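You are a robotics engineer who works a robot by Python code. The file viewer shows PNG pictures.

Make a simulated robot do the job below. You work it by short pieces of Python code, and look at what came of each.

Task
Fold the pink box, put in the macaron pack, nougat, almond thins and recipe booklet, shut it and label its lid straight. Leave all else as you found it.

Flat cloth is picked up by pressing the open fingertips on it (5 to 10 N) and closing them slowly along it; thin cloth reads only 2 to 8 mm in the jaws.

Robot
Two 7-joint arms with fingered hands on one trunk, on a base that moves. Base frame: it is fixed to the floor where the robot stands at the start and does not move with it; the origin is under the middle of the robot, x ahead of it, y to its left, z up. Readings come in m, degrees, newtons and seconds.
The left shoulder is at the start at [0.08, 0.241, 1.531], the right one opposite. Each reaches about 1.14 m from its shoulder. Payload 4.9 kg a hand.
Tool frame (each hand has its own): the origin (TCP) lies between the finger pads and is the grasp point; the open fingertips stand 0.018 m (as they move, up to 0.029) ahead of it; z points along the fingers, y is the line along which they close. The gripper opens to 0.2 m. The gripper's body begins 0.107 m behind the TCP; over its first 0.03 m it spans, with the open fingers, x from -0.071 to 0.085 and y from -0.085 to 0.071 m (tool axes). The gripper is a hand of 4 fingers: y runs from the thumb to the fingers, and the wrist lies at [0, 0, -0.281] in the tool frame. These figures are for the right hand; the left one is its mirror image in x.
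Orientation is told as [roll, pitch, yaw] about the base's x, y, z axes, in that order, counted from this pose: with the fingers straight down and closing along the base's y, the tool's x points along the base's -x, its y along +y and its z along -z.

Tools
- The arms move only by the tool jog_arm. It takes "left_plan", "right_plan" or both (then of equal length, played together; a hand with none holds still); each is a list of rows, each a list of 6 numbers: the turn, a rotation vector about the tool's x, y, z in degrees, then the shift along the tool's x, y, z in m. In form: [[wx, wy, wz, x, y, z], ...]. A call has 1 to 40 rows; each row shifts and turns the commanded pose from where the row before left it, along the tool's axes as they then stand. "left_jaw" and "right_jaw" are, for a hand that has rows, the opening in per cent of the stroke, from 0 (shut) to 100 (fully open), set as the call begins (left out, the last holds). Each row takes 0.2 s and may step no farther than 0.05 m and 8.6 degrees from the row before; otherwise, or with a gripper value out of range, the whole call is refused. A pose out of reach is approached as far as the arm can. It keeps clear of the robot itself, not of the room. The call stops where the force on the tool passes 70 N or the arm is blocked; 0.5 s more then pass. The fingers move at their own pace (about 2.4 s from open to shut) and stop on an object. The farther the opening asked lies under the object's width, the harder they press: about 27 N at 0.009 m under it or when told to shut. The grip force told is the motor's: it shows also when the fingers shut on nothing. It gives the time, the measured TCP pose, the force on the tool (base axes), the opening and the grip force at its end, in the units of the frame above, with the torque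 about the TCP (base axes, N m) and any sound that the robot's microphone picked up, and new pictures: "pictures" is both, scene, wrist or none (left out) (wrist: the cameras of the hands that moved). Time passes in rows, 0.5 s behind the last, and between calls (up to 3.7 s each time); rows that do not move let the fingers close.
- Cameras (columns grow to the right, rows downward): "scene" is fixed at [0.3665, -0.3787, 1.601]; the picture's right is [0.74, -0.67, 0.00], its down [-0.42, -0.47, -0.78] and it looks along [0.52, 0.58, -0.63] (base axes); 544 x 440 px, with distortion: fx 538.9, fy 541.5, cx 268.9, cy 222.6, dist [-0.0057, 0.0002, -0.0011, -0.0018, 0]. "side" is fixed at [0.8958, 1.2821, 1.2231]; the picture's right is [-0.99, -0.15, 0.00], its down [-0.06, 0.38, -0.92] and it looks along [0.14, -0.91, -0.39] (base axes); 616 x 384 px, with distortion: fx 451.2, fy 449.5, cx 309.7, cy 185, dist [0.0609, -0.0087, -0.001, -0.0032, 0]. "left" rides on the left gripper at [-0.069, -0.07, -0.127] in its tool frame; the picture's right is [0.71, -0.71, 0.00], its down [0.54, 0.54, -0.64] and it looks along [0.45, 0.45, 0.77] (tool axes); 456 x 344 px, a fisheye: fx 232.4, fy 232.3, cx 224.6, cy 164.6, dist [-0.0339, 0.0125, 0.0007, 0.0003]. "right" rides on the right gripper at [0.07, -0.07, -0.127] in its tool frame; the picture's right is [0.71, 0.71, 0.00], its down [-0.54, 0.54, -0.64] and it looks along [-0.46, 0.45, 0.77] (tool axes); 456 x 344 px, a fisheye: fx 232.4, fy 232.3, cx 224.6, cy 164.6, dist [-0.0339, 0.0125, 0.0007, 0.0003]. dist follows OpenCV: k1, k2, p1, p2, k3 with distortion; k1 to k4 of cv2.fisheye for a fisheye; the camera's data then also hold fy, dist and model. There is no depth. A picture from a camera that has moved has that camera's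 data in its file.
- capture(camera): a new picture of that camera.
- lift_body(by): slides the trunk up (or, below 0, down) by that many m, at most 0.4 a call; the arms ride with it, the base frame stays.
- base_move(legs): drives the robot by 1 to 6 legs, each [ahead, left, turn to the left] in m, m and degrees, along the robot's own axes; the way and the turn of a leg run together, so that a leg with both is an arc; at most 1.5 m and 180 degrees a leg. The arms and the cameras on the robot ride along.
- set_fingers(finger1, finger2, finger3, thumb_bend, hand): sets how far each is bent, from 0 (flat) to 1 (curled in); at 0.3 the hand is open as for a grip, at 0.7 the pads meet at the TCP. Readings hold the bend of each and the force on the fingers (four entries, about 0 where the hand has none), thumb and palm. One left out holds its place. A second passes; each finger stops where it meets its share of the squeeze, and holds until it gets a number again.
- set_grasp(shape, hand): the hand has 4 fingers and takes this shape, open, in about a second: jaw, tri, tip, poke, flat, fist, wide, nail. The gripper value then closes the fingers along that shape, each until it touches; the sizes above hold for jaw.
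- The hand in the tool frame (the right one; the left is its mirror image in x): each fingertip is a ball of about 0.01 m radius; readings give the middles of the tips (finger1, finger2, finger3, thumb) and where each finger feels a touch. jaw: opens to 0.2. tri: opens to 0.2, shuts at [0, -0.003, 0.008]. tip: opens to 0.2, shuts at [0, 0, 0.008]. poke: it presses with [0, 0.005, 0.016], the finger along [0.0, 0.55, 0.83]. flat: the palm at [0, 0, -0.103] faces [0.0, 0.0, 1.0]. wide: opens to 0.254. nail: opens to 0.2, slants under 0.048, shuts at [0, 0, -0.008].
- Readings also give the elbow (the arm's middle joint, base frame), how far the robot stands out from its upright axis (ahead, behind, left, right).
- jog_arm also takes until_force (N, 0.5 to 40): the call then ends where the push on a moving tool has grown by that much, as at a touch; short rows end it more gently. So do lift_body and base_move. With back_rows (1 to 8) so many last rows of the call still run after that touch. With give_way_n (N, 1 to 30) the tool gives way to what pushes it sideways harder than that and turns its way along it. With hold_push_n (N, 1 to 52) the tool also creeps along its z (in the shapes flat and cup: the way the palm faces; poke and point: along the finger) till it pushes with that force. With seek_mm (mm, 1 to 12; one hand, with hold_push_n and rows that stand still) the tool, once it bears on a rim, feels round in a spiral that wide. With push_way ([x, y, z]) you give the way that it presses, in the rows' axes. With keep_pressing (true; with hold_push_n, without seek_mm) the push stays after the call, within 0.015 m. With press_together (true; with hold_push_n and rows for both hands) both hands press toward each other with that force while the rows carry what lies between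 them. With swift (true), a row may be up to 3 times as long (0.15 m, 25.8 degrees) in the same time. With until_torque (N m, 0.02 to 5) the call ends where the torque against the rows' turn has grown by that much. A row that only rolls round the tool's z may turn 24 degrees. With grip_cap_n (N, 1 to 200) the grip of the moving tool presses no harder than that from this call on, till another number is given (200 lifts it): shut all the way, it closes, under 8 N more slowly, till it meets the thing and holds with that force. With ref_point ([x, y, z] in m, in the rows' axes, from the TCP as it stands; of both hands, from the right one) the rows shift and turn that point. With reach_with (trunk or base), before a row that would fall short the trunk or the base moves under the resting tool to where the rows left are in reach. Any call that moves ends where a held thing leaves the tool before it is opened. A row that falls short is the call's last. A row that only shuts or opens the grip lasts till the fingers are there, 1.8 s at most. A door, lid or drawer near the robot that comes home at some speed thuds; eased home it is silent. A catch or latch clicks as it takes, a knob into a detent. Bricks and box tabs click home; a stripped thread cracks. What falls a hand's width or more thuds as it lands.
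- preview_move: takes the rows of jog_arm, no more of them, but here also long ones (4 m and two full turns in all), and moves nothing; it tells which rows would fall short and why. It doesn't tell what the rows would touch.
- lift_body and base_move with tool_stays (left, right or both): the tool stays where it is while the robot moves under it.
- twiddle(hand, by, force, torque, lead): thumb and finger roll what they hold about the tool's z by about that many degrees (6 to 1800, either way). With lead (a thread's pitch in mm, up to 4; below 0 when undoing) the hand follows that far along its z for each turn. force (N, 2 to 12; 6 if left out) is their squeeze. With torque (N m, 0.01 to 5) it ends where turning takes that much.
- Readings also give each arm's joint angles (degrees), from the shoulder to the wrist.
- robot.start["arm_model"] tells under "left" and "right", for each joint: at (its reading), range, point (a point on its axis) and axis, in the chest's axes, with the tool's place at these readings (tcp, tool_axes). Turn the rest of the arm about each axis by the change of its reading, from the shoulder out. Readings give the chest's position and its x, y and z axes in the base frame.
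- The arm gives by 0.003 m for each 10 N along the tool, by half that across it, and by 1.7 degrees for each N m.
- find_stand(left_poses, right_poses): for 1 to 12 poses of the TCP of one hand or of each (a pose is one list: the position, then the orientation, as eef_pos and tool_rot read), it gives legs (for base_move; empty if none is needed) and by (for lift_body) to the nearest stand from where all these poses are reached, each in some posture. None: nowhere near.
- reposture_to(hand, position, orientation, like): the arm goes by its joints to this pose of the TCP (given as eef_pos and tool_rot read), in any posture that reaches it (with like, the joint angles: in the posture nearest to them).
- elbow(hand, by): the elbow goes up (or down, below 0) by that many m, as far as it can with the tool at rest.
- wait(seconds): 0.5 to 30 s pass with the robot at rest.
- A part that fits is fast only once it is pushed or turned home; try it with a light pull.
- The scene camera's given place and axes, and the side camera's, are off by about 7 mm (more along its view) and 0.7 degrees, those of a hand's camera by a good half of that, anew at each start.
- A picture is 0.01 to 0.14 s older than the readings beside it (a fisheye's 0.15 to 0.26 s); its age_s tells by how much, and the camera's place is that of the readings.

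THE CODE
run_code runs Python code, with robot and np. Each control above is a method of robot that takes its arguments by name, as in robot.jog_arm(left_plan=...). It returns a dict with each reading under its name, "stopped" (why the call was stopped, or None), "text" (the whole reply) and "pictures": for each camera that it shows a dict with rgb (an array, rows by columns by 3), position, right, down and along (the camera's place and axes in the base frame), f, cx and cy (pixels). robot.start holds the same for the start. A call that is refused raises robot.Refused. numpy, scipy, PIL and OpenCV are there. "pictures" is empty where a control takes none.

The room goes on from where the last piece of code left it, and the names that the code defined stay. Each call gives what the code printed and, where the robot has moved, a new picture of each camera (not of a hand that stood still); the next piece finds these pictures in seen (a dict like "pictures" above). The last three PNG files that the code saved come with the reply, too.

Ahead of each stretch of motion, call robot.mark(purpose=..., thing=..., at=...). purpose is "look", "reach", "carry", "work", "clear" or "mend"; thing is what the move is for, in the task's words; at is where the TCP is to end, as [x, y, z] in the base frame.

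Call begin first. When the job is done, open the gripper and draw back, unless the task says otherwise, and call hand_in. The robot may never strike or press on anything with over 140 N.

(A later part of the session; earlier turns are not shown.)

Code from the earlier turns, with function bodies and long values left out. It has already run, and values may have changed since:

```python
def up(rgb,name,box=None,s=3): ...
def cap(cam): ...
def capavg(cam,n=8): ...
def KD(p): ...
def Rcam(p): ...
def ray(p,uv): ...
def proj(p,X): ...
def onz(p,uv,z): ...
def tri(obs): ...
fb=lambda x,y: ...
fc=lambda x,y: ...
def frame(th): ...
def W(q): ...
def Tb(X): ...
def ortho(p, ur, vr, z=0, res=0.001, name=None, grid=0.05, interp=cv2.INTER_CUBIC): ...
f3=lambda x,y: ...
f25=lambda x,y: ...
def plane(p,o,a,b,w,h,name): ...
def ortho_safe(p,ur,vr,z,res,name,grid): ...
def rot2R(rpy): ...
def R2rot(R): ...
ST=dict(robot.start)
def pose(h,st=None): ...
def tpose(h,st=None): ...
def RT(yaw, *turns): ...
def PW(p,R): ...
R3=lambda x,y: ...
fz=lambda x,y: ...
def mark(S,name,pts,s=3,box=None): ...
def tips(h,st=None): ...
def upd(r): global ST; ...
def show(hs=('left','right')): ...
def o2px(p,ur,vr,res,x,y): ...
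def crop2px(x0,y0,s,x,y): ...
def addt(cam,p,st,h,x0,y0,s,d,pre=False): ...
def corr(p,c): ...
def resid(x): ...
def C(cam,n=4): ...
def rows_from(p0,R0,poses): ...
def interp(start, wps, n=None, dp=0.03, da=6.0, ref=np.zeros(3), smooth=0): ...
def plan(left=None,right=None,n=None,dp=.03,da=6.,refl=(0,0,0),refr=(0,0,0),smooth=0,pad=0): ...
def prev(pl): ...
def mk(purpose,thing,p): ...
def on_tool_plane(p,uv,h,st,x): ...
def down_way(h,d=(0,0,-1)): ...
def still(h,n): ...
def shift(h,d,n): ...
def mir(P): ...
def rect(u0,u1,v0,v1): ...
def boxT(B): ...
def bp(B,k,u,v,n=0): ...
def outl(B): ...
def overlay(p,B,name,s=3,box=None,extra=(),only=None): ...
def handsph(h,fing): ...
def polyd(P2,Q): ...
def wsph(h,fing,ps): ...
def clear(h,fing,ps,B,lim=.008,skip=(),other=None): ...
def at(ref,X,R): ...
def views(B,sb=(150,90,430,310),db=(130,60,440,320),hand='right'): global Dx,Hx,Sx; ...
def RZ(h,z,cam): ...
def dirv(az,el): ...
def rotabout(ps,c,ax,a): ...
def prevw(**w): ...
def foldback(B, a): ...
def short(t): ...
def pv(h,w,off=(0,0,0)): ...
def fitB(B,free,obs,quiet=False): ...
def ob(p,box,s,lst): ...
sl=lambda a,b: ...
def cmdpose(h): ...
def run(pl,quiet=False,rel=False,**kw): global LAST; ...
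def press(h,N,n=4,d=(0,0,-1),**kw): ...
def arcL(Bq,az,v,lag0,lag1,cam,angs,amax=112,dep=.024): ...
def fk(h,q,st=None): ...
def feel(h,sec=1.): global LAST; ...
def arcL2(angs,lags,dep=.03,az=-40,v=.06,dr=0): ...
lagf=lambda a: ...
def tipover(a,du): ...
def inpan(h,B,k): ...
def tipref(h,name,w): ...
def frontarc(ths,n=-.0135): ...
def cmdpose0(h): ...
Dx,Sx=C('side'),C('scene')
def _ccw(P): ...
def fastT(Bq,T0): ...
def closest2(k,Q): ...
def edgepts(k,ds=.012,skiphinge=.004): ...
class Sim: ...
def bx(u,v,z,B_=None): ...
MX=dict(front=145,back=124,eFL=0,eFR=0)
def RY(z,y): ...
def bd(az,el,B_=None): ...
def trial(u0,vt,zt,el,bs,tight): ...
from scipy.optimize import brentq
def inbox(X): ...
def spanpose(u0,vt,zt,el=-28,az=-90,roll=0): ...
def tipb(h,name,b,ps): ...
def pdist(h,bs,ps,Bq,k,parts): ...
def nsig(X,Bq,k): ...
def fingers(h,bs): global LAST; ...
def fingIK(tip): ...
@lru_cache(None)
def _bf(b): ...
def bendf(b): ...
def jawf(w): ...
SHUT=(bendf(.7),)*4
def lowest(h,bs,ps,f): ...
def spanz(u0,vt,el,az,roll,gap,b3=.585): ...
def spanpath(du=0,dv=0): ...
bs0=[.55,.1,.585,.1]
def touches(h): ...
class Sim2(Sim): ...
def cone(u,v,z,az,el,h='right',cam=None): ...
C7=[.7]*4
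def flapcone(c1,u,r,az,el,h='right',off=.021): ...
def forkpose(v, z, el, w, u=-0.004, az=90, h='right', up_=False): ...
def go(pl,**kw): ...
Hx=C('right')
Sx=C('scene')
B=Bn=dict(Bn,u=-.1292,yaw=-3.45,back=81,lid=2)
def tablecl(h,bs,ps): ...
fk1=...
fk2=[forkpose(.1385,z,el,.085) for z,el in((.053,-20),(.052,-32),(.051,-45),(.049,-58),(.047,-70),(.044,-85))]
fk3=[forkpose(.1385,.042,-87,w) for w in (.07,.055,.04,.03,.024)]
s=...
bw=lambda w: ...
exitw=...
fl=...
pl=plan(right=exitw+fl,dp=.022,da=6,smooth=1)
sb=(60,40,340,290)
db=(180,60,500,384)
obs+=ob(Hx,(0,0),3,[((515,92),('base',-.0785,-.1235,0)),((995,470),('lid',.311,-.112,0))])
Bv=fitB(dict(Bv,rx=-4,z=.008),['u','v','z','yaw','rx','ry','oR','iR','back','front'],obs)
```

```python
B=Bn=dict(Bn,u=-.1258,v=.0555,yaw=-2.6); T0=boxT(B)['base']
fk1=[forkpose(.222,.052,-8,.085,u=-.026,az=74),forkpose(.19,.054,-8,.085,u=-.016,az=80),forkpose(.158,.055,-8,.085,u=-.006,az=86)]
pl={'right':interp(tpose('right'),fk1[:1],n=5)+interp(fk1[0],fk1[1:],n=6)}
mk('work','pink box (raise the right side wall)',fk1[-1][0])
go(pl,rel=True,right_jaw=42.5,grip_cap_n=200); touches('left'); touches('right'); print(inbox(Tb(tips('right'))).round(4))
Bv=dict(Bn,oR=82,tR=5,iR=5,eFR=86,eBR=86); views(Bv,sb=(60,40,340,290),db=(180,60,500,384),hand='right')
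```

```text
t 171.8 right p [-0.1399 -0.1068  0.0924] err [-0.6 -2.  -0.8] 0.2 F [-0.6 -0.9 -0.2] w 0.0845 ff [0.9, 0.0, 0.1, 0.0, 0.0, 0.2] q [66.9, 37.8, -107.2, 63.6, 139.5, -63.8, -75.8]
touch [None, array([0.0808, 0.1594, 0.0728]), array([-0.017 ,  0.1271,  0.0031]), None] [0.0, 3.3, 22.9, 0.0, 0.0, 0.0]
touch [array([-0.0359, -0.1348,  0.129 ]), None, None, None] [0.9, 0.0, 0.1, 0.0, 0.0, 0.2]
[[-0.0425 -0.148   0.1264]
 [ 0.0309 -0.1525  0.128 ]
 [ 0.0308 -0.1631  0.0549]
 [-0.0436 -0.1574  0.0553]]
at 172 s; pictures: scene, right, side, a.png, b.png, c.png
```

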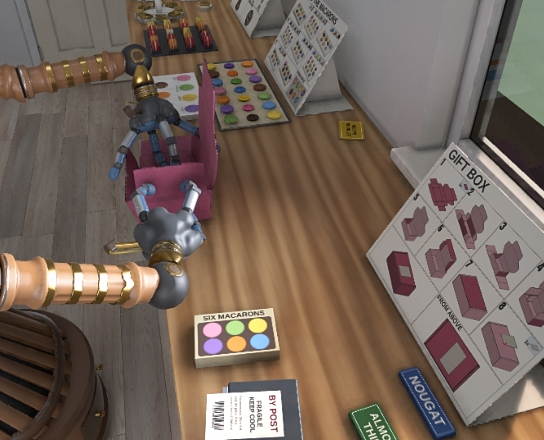

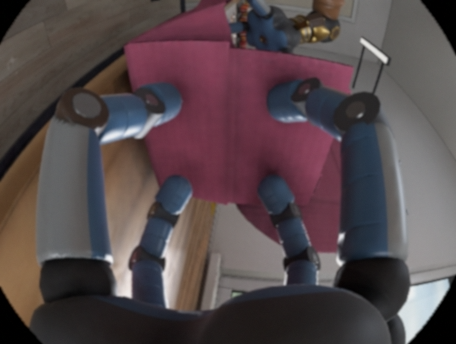

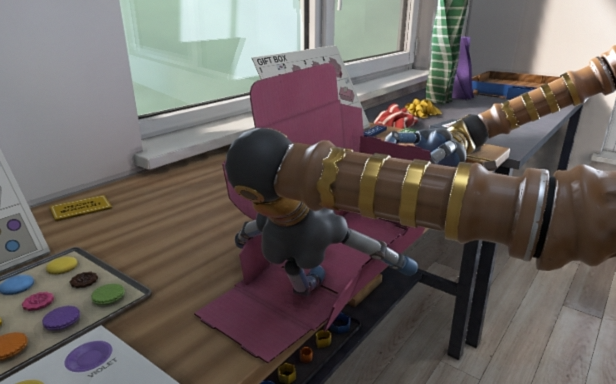

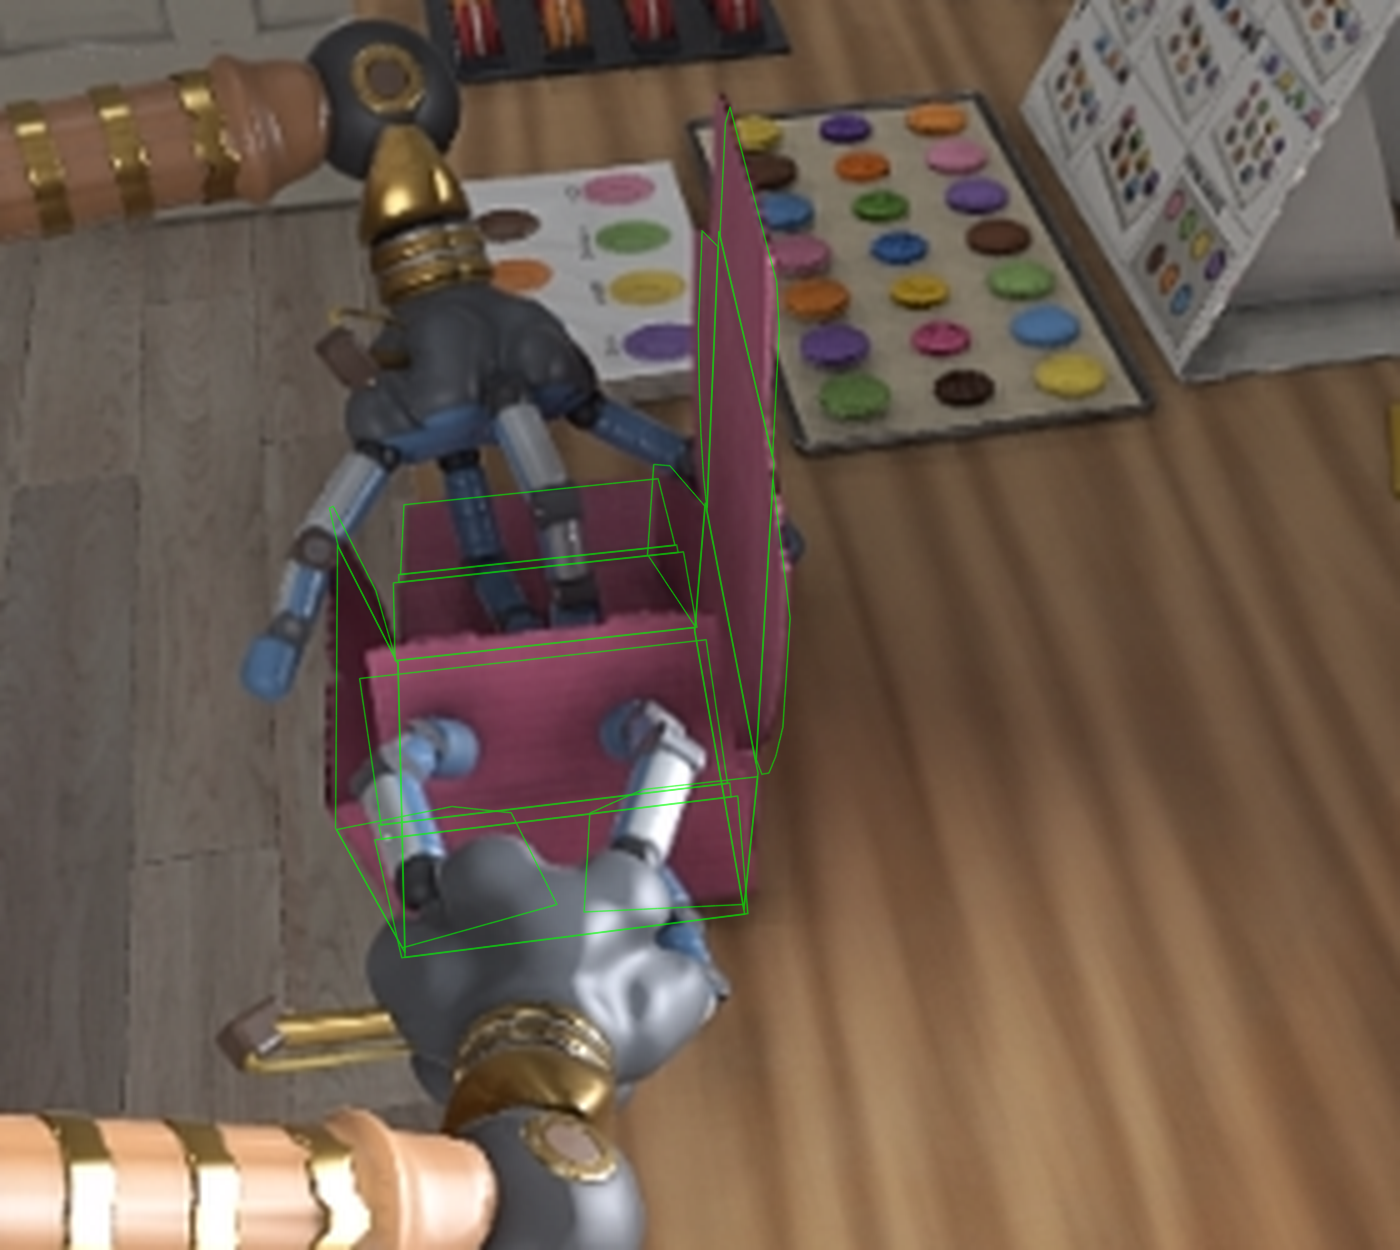

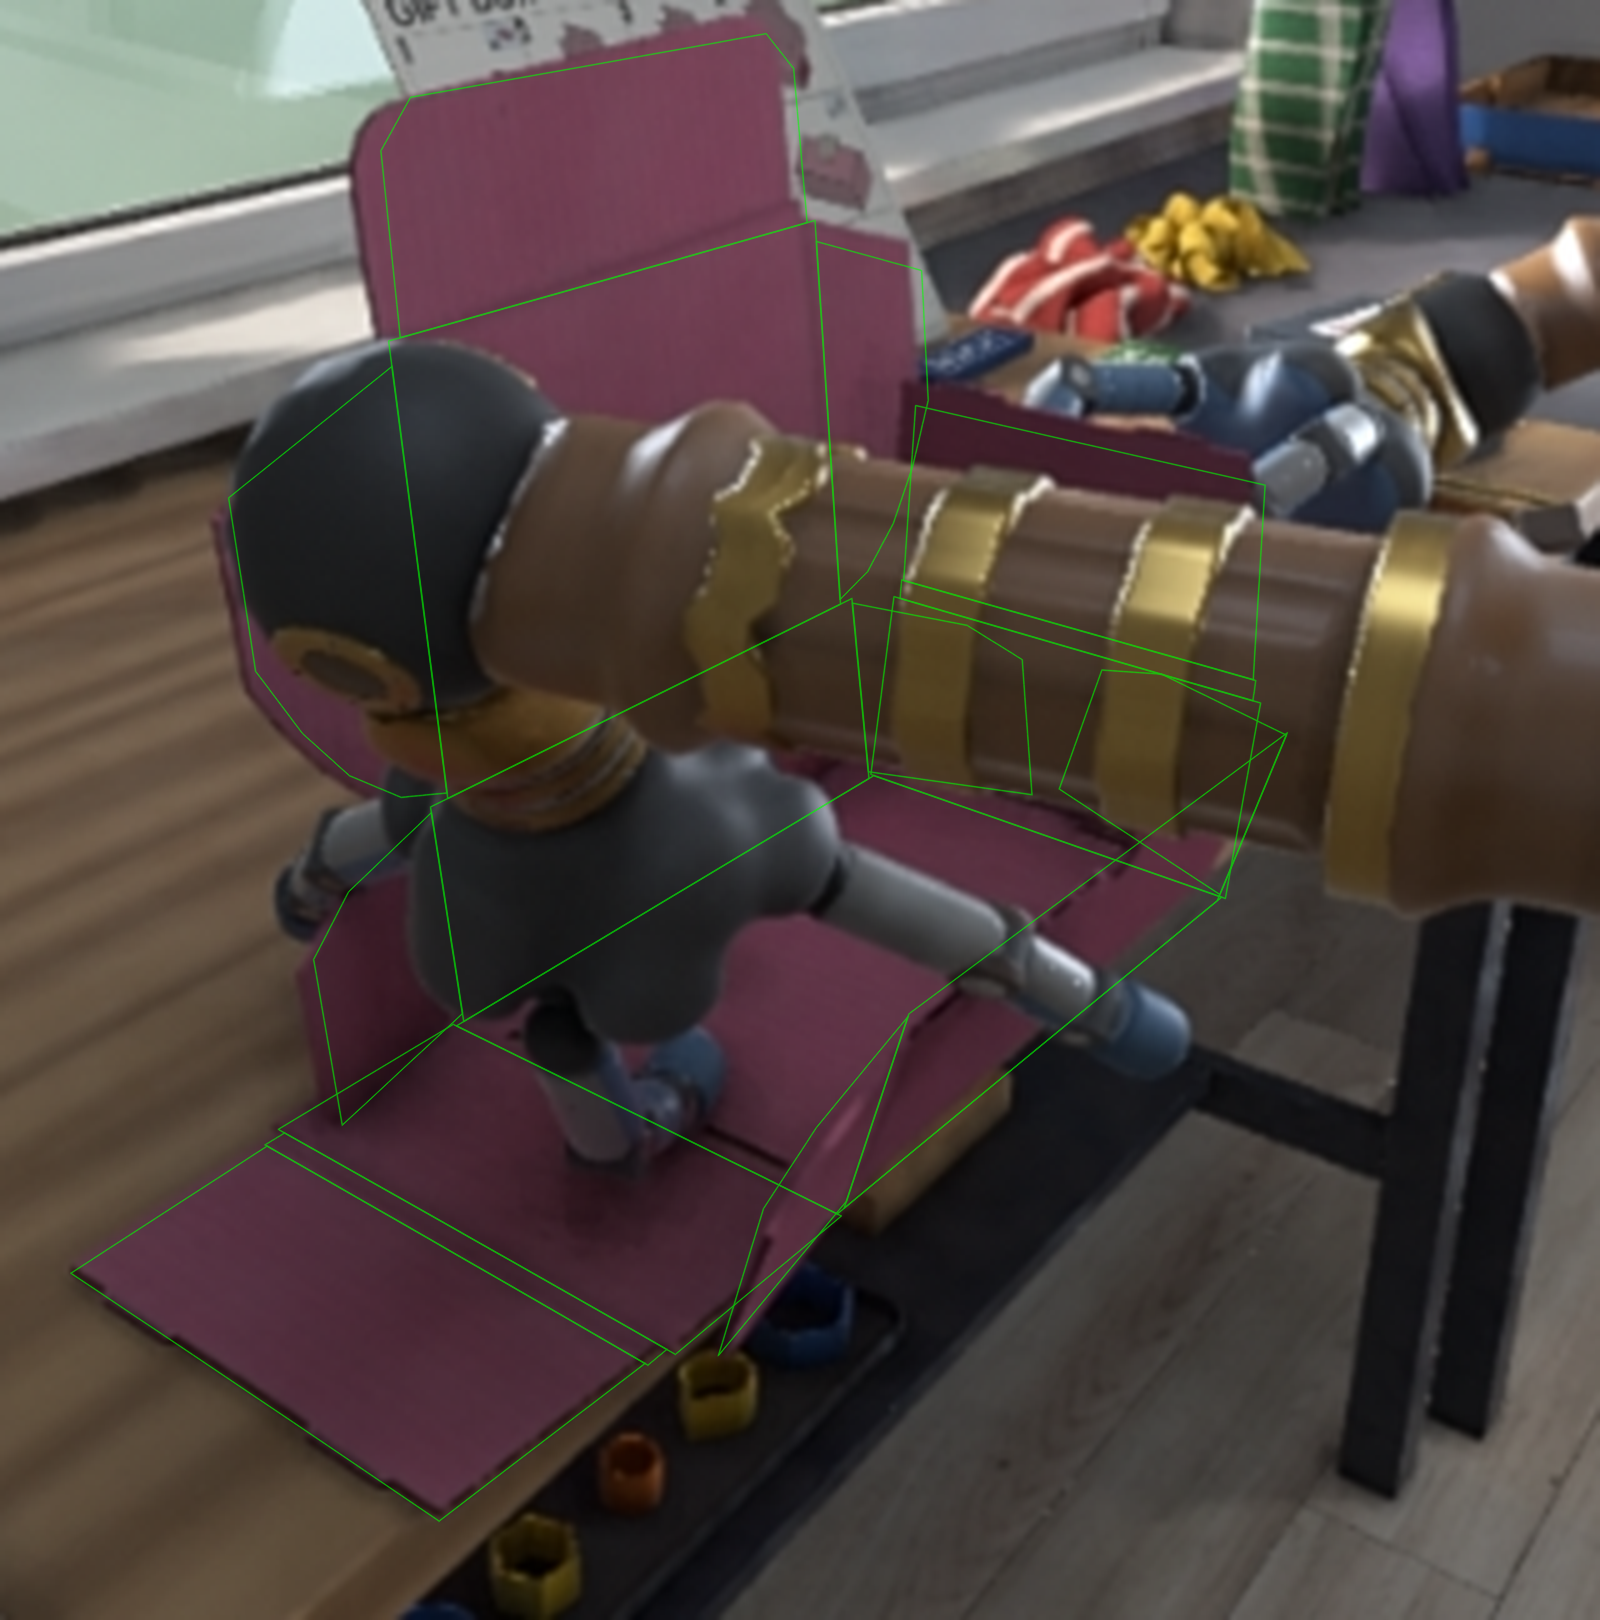

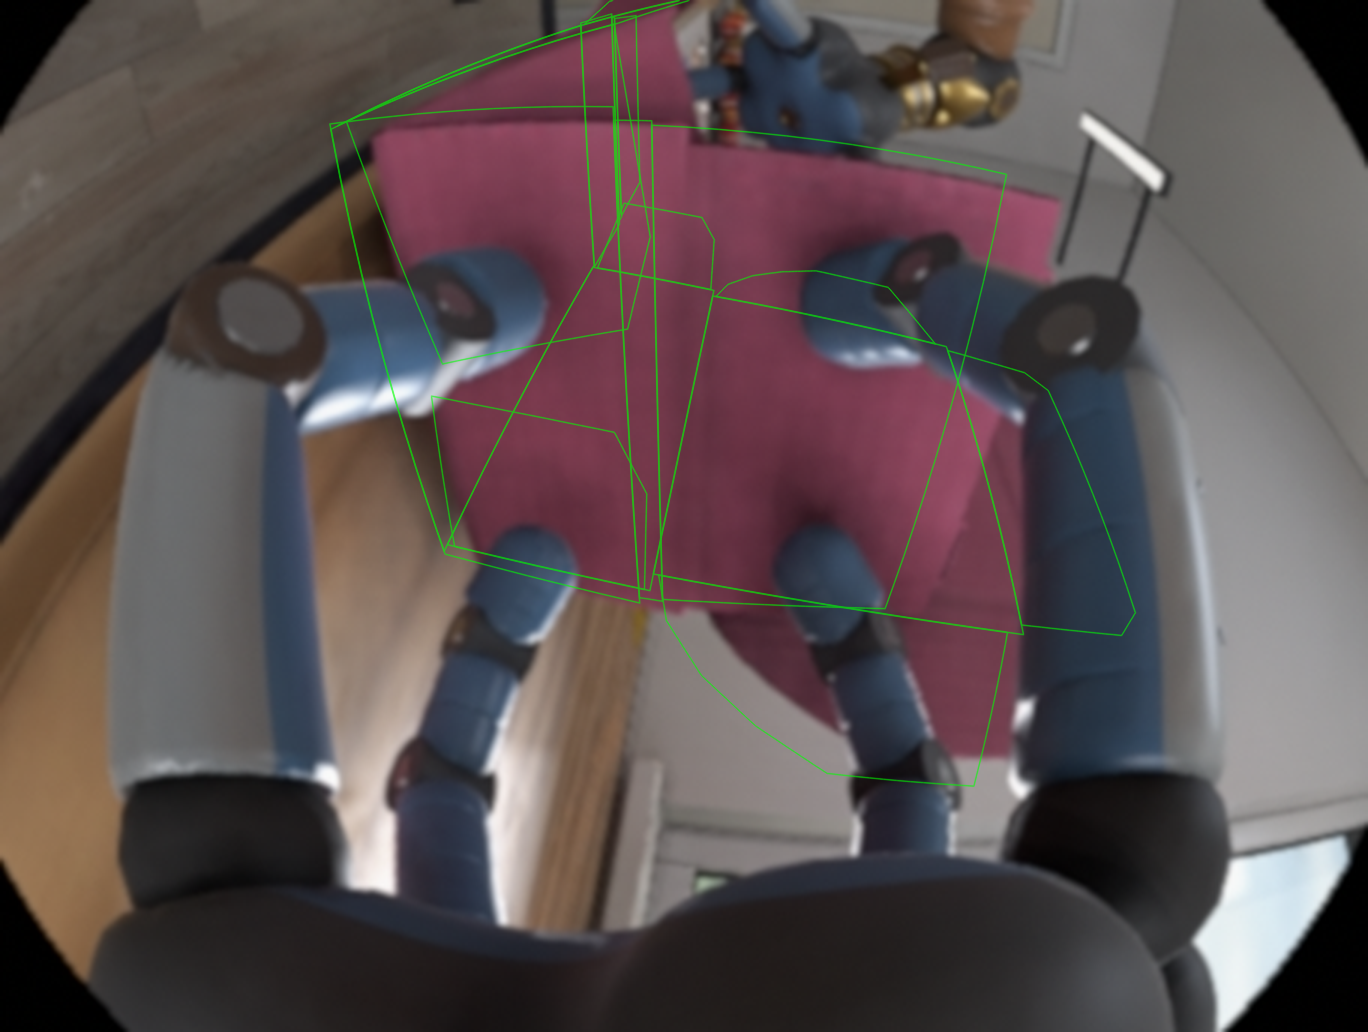

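```python
obs=ob(Sx,sb,5,[((327,805),('front',-.156,-.12,0)),((757,750),('back',.157,-.12,0)),((367,651),('iR',-.073,-.284,0)),((715,614),('iR',.073,-.284,0)),((757,890),('base',.0785,-.1235,0))])
obs+=ob(Dx,db,5,[((903,380),('iR',.073,-.284,0)),((907,240),('wR',.279,-.182,0)),((798,214),('lid',.311,-.112,0)),((748,1148),('base',-.042,.116,.001))])
obs+=ob(Hx,(0,0),3,[((374,133),('oR',-.08,-.1235,0)),((688,121),('oR',-.08,-.201,0)),((1061,201),('iR',-.073,-.284,0)),((680,613),('oR',.08,-.201,0))])
Bv=fitB(dict(Bv,rx=-4,z=.008),['u','v','z','yaw','rx','ry','oR','iR','back','front'],obs)
Lx=C('left'); overlay(Lx,Bv,'b.png',3); overlay(Sx,Bv,'a.png',5,sb); overlay(Hx,Bv,'c.png',3)
ps=tpose('left'); print(inbox(Tb(tips('left'))).round(4))
for nm,k in(('th','front'),('f2','back')):
    for a in(84,86,88,90):
        b=brentq(lambda b:nsig(tipb('left',nm,b,ps),dict(Bn,front=a,back=a),k)+.012,0,.69); print(nm,a,round(b,3),inbox(tipb('left',nm,b,ps)).round(3))
```

```text
{'u': -0.1222, 'v': 0.0523, 'z': 0.0039, 'yaw': -3.0, 'rx': -4.3, 'ry': 0.7, 'oR': 81.0, 'iR': 1.1, 'back': 82.9, 'front': 71.3} px [0.8 0.6 1.2 0.5 2.  1.7 1.1 3.5 0.9 1.2 1.  1.5 1.3]
[[ 0.0141  0.0463  0.0564]
 [ 0.1268  0.1348  0.034 ]
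 [-0.0073  0.1017  0.015 ]
 [-0.1368  0.0438  0.0476]]
th 84 0.342 [-0.094  0.048  0.032]
th 86 0.346 [-0.093  0.048  0.032]
th 88 0.351 [-0.092  0.049  0.032]
th 90 0.356 [-0.091  0.049  0.032]
f2 84 0.346 [0.093 0.114 0.023]
f2 86 0.35 [0.092 0.113 0.023]
f2 88 0.353 [0.091 0.113 0.023]
f2 90 0.356 [0.09  0.113 0.023]
at 172 s; pictures: b.png, a.png, c.png
```

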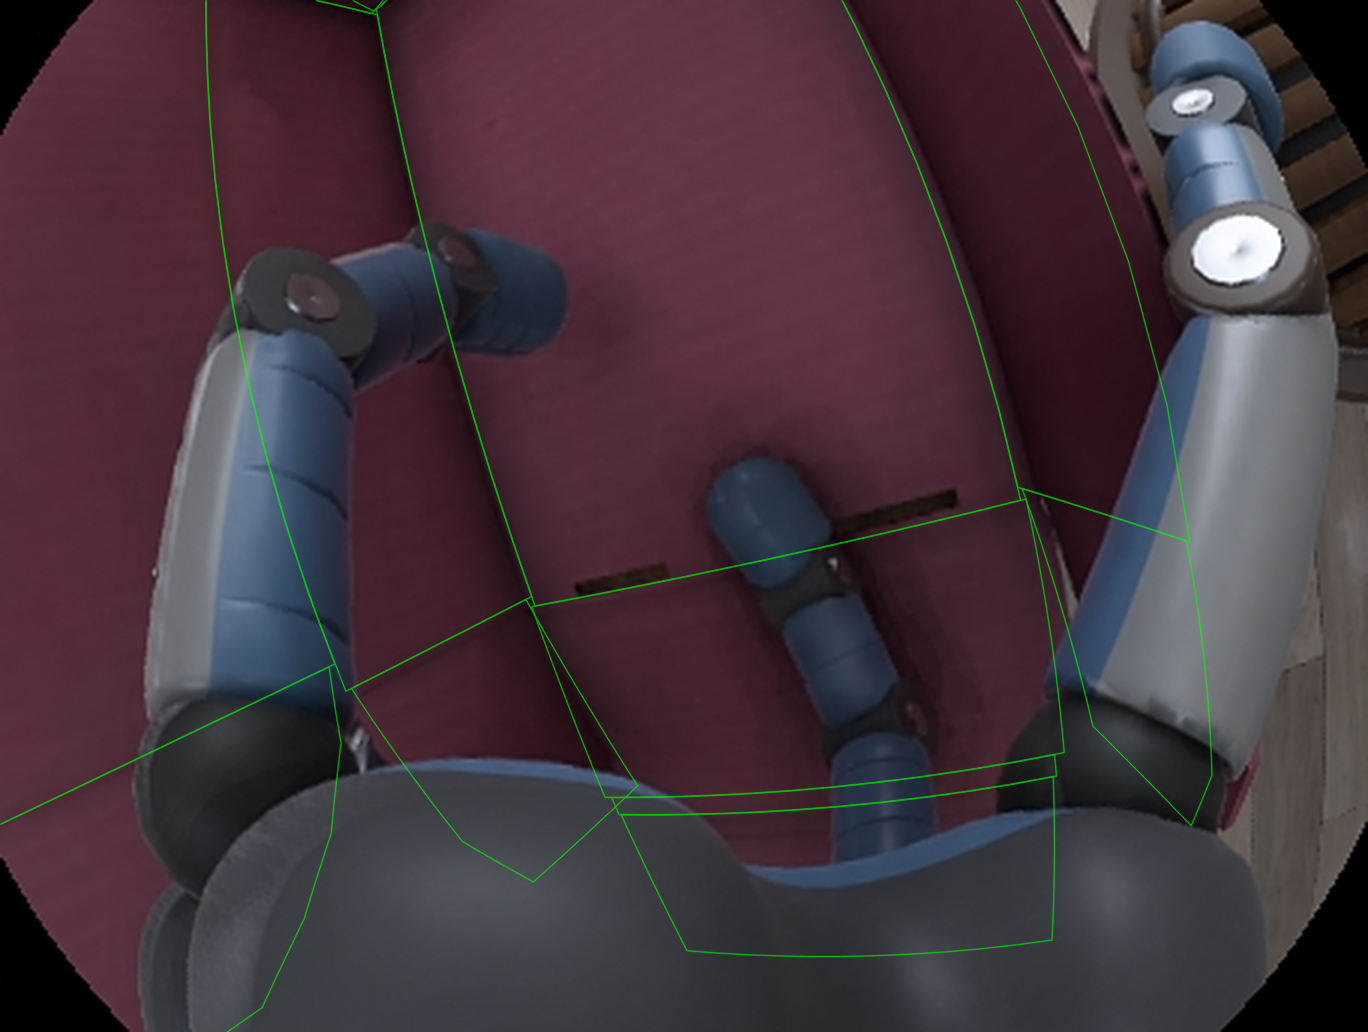

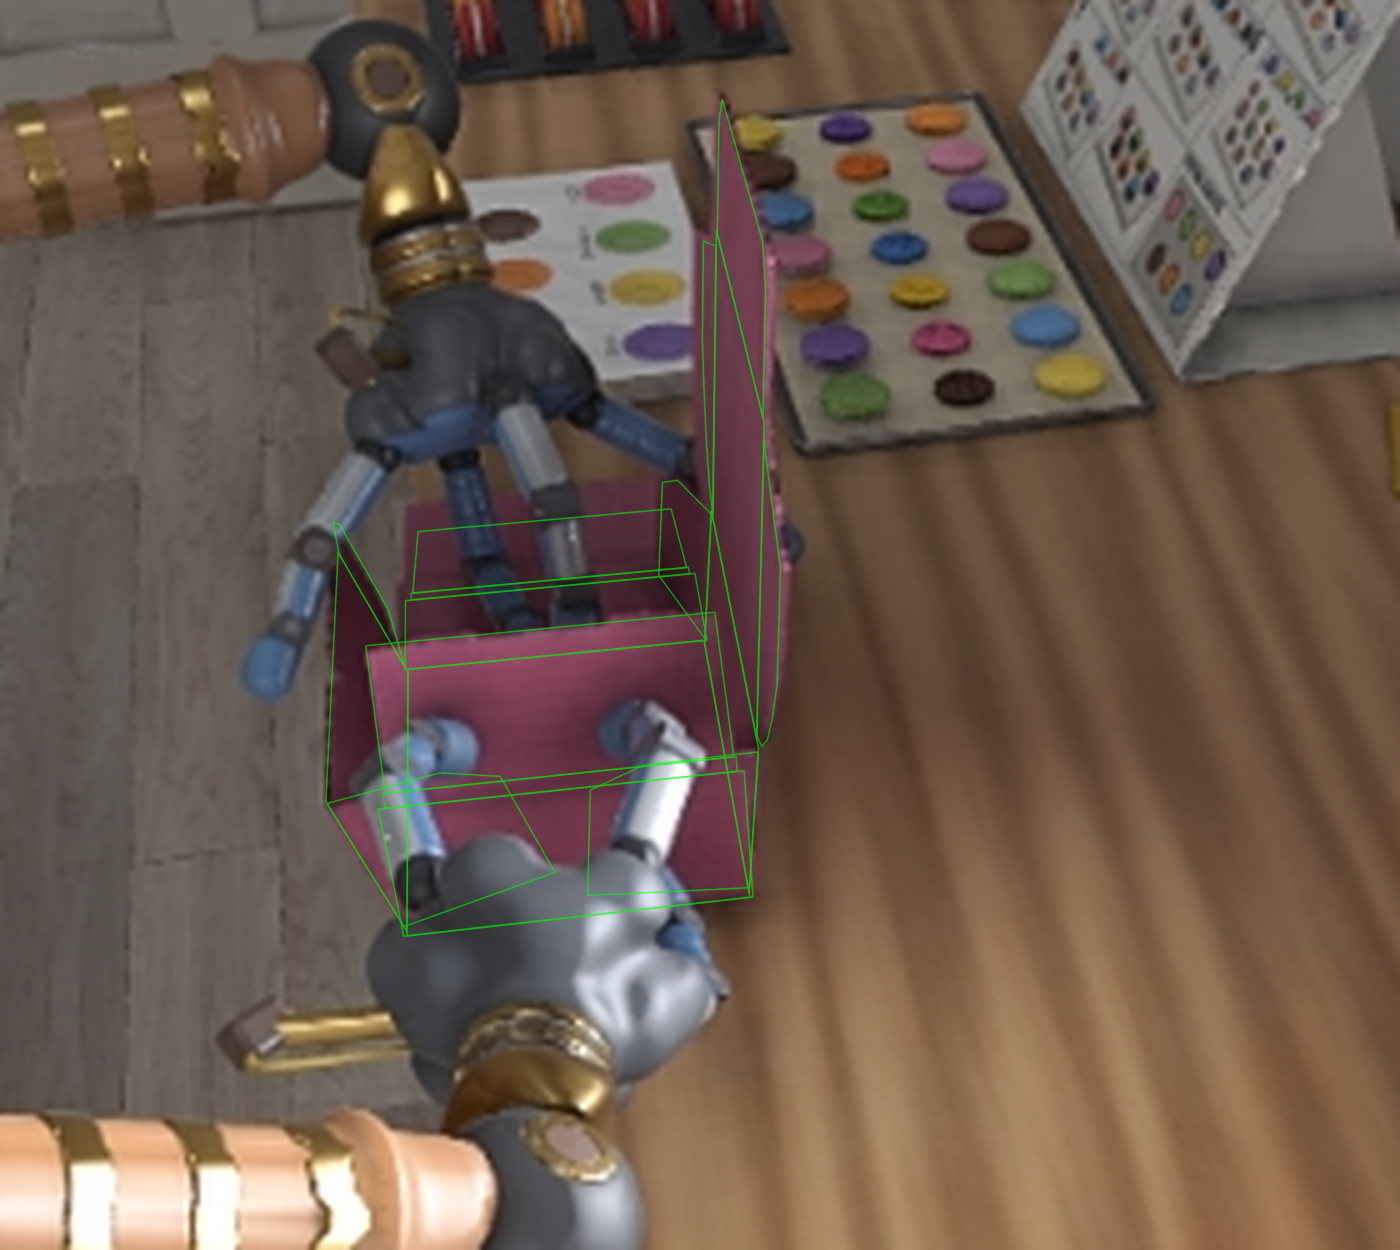

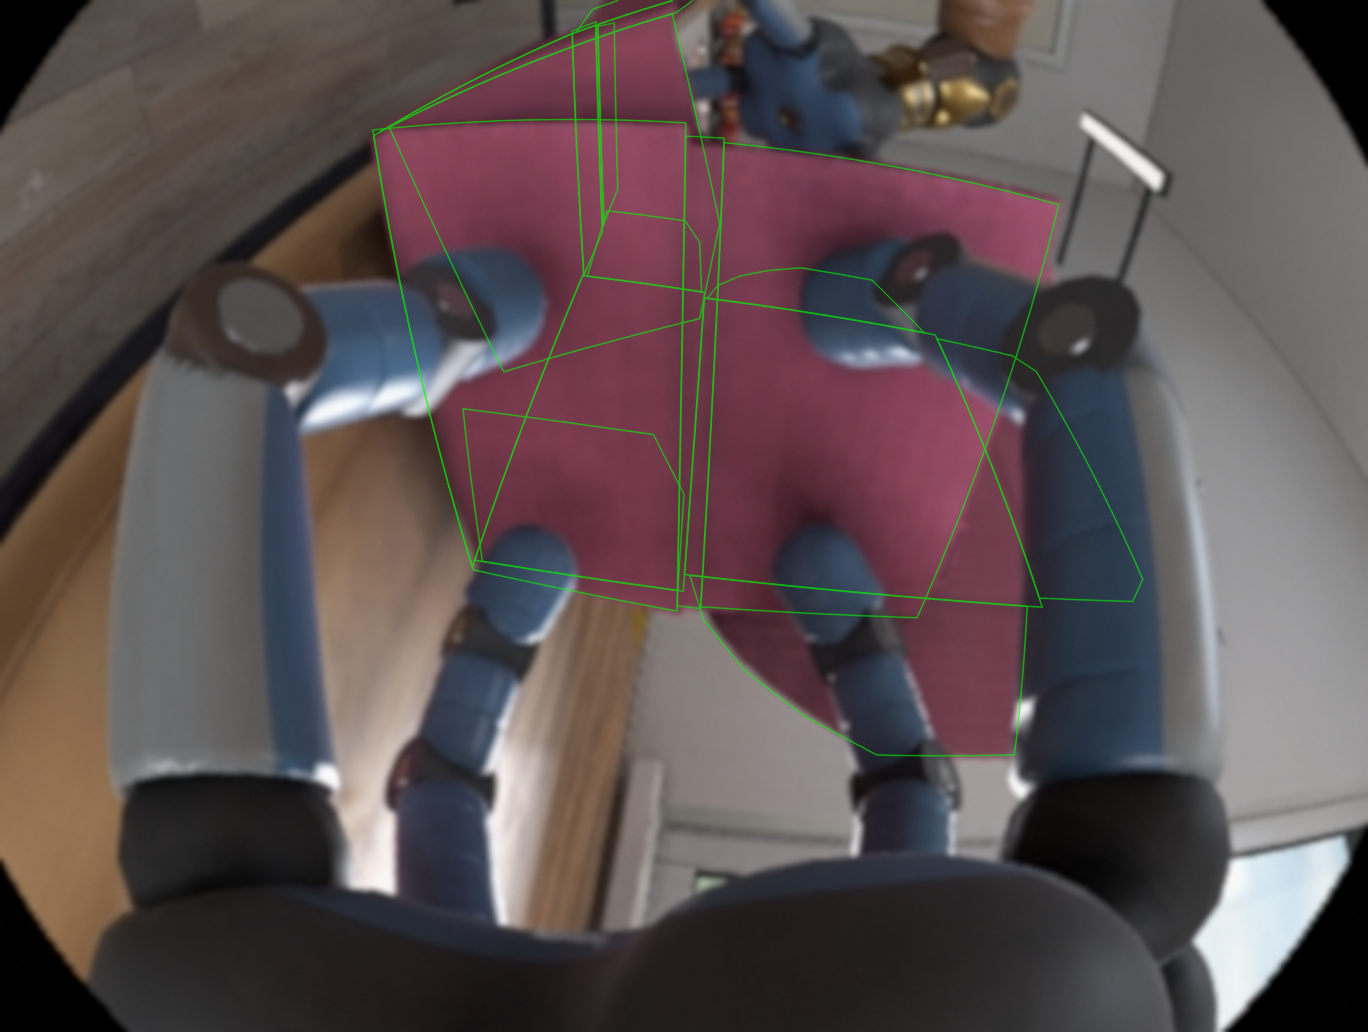

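```python
mk('work','pink box (hold the long walls upright)',tpose('left')[0])
fingers('left',[None,.2,None,.342]); feel('left',.6); print(ST['left_bend'],inbox(Tb(tips('left'))).round(4)); touches('left')
Bv=dict(Bv,u=-.1245,v=.055,z=.007,rx=-3.3,ry=.7,front=85,back=86); views(Bv,sb=sb,db=db,hand='right')
```

```text
t 173.1 [0.55, 0.15, 0.65, 0.43] ff [0.1, 6.7, 21.4, 0.0, 5.6, 0.0] F [-11.2   1.7  27. ] sound None tips(box)
 [[ 0.014   0.0462  0.0565]
 [ 0.1227  0.1326  0.0325]
 [-0.0053  0.1014  0.0143]
 [-0.0847  0.0495  0.0293]]
t 173.7 F [-11.2    2.52  26.4 ] T [ 1.289 -0.124  0.44 ] ff [0.0, 6.6, 21.2, 0.0, 5.4, 0.0]
[0.55, 0.15, 0.65, 0.43] [[ 0.0142  0.0462  0.0565]
 [ 0.1226  0.1316  0.0324]
 [-0.0051  0.1014  0.0143]
 [-0.0845  0.0494  0.0292]]
touch [None, array([0.0755, 0.1579, 0.0735]), array([-0.0148,  0.1268,  0.0028]), array([-0.0778,  0.0489,  0.0277])] [0.0, 6.6, 21.2, 0.0, 5.4, 0.0]
at 174 s; pictures: scene, left, side, a.png, b.png, c.png
```

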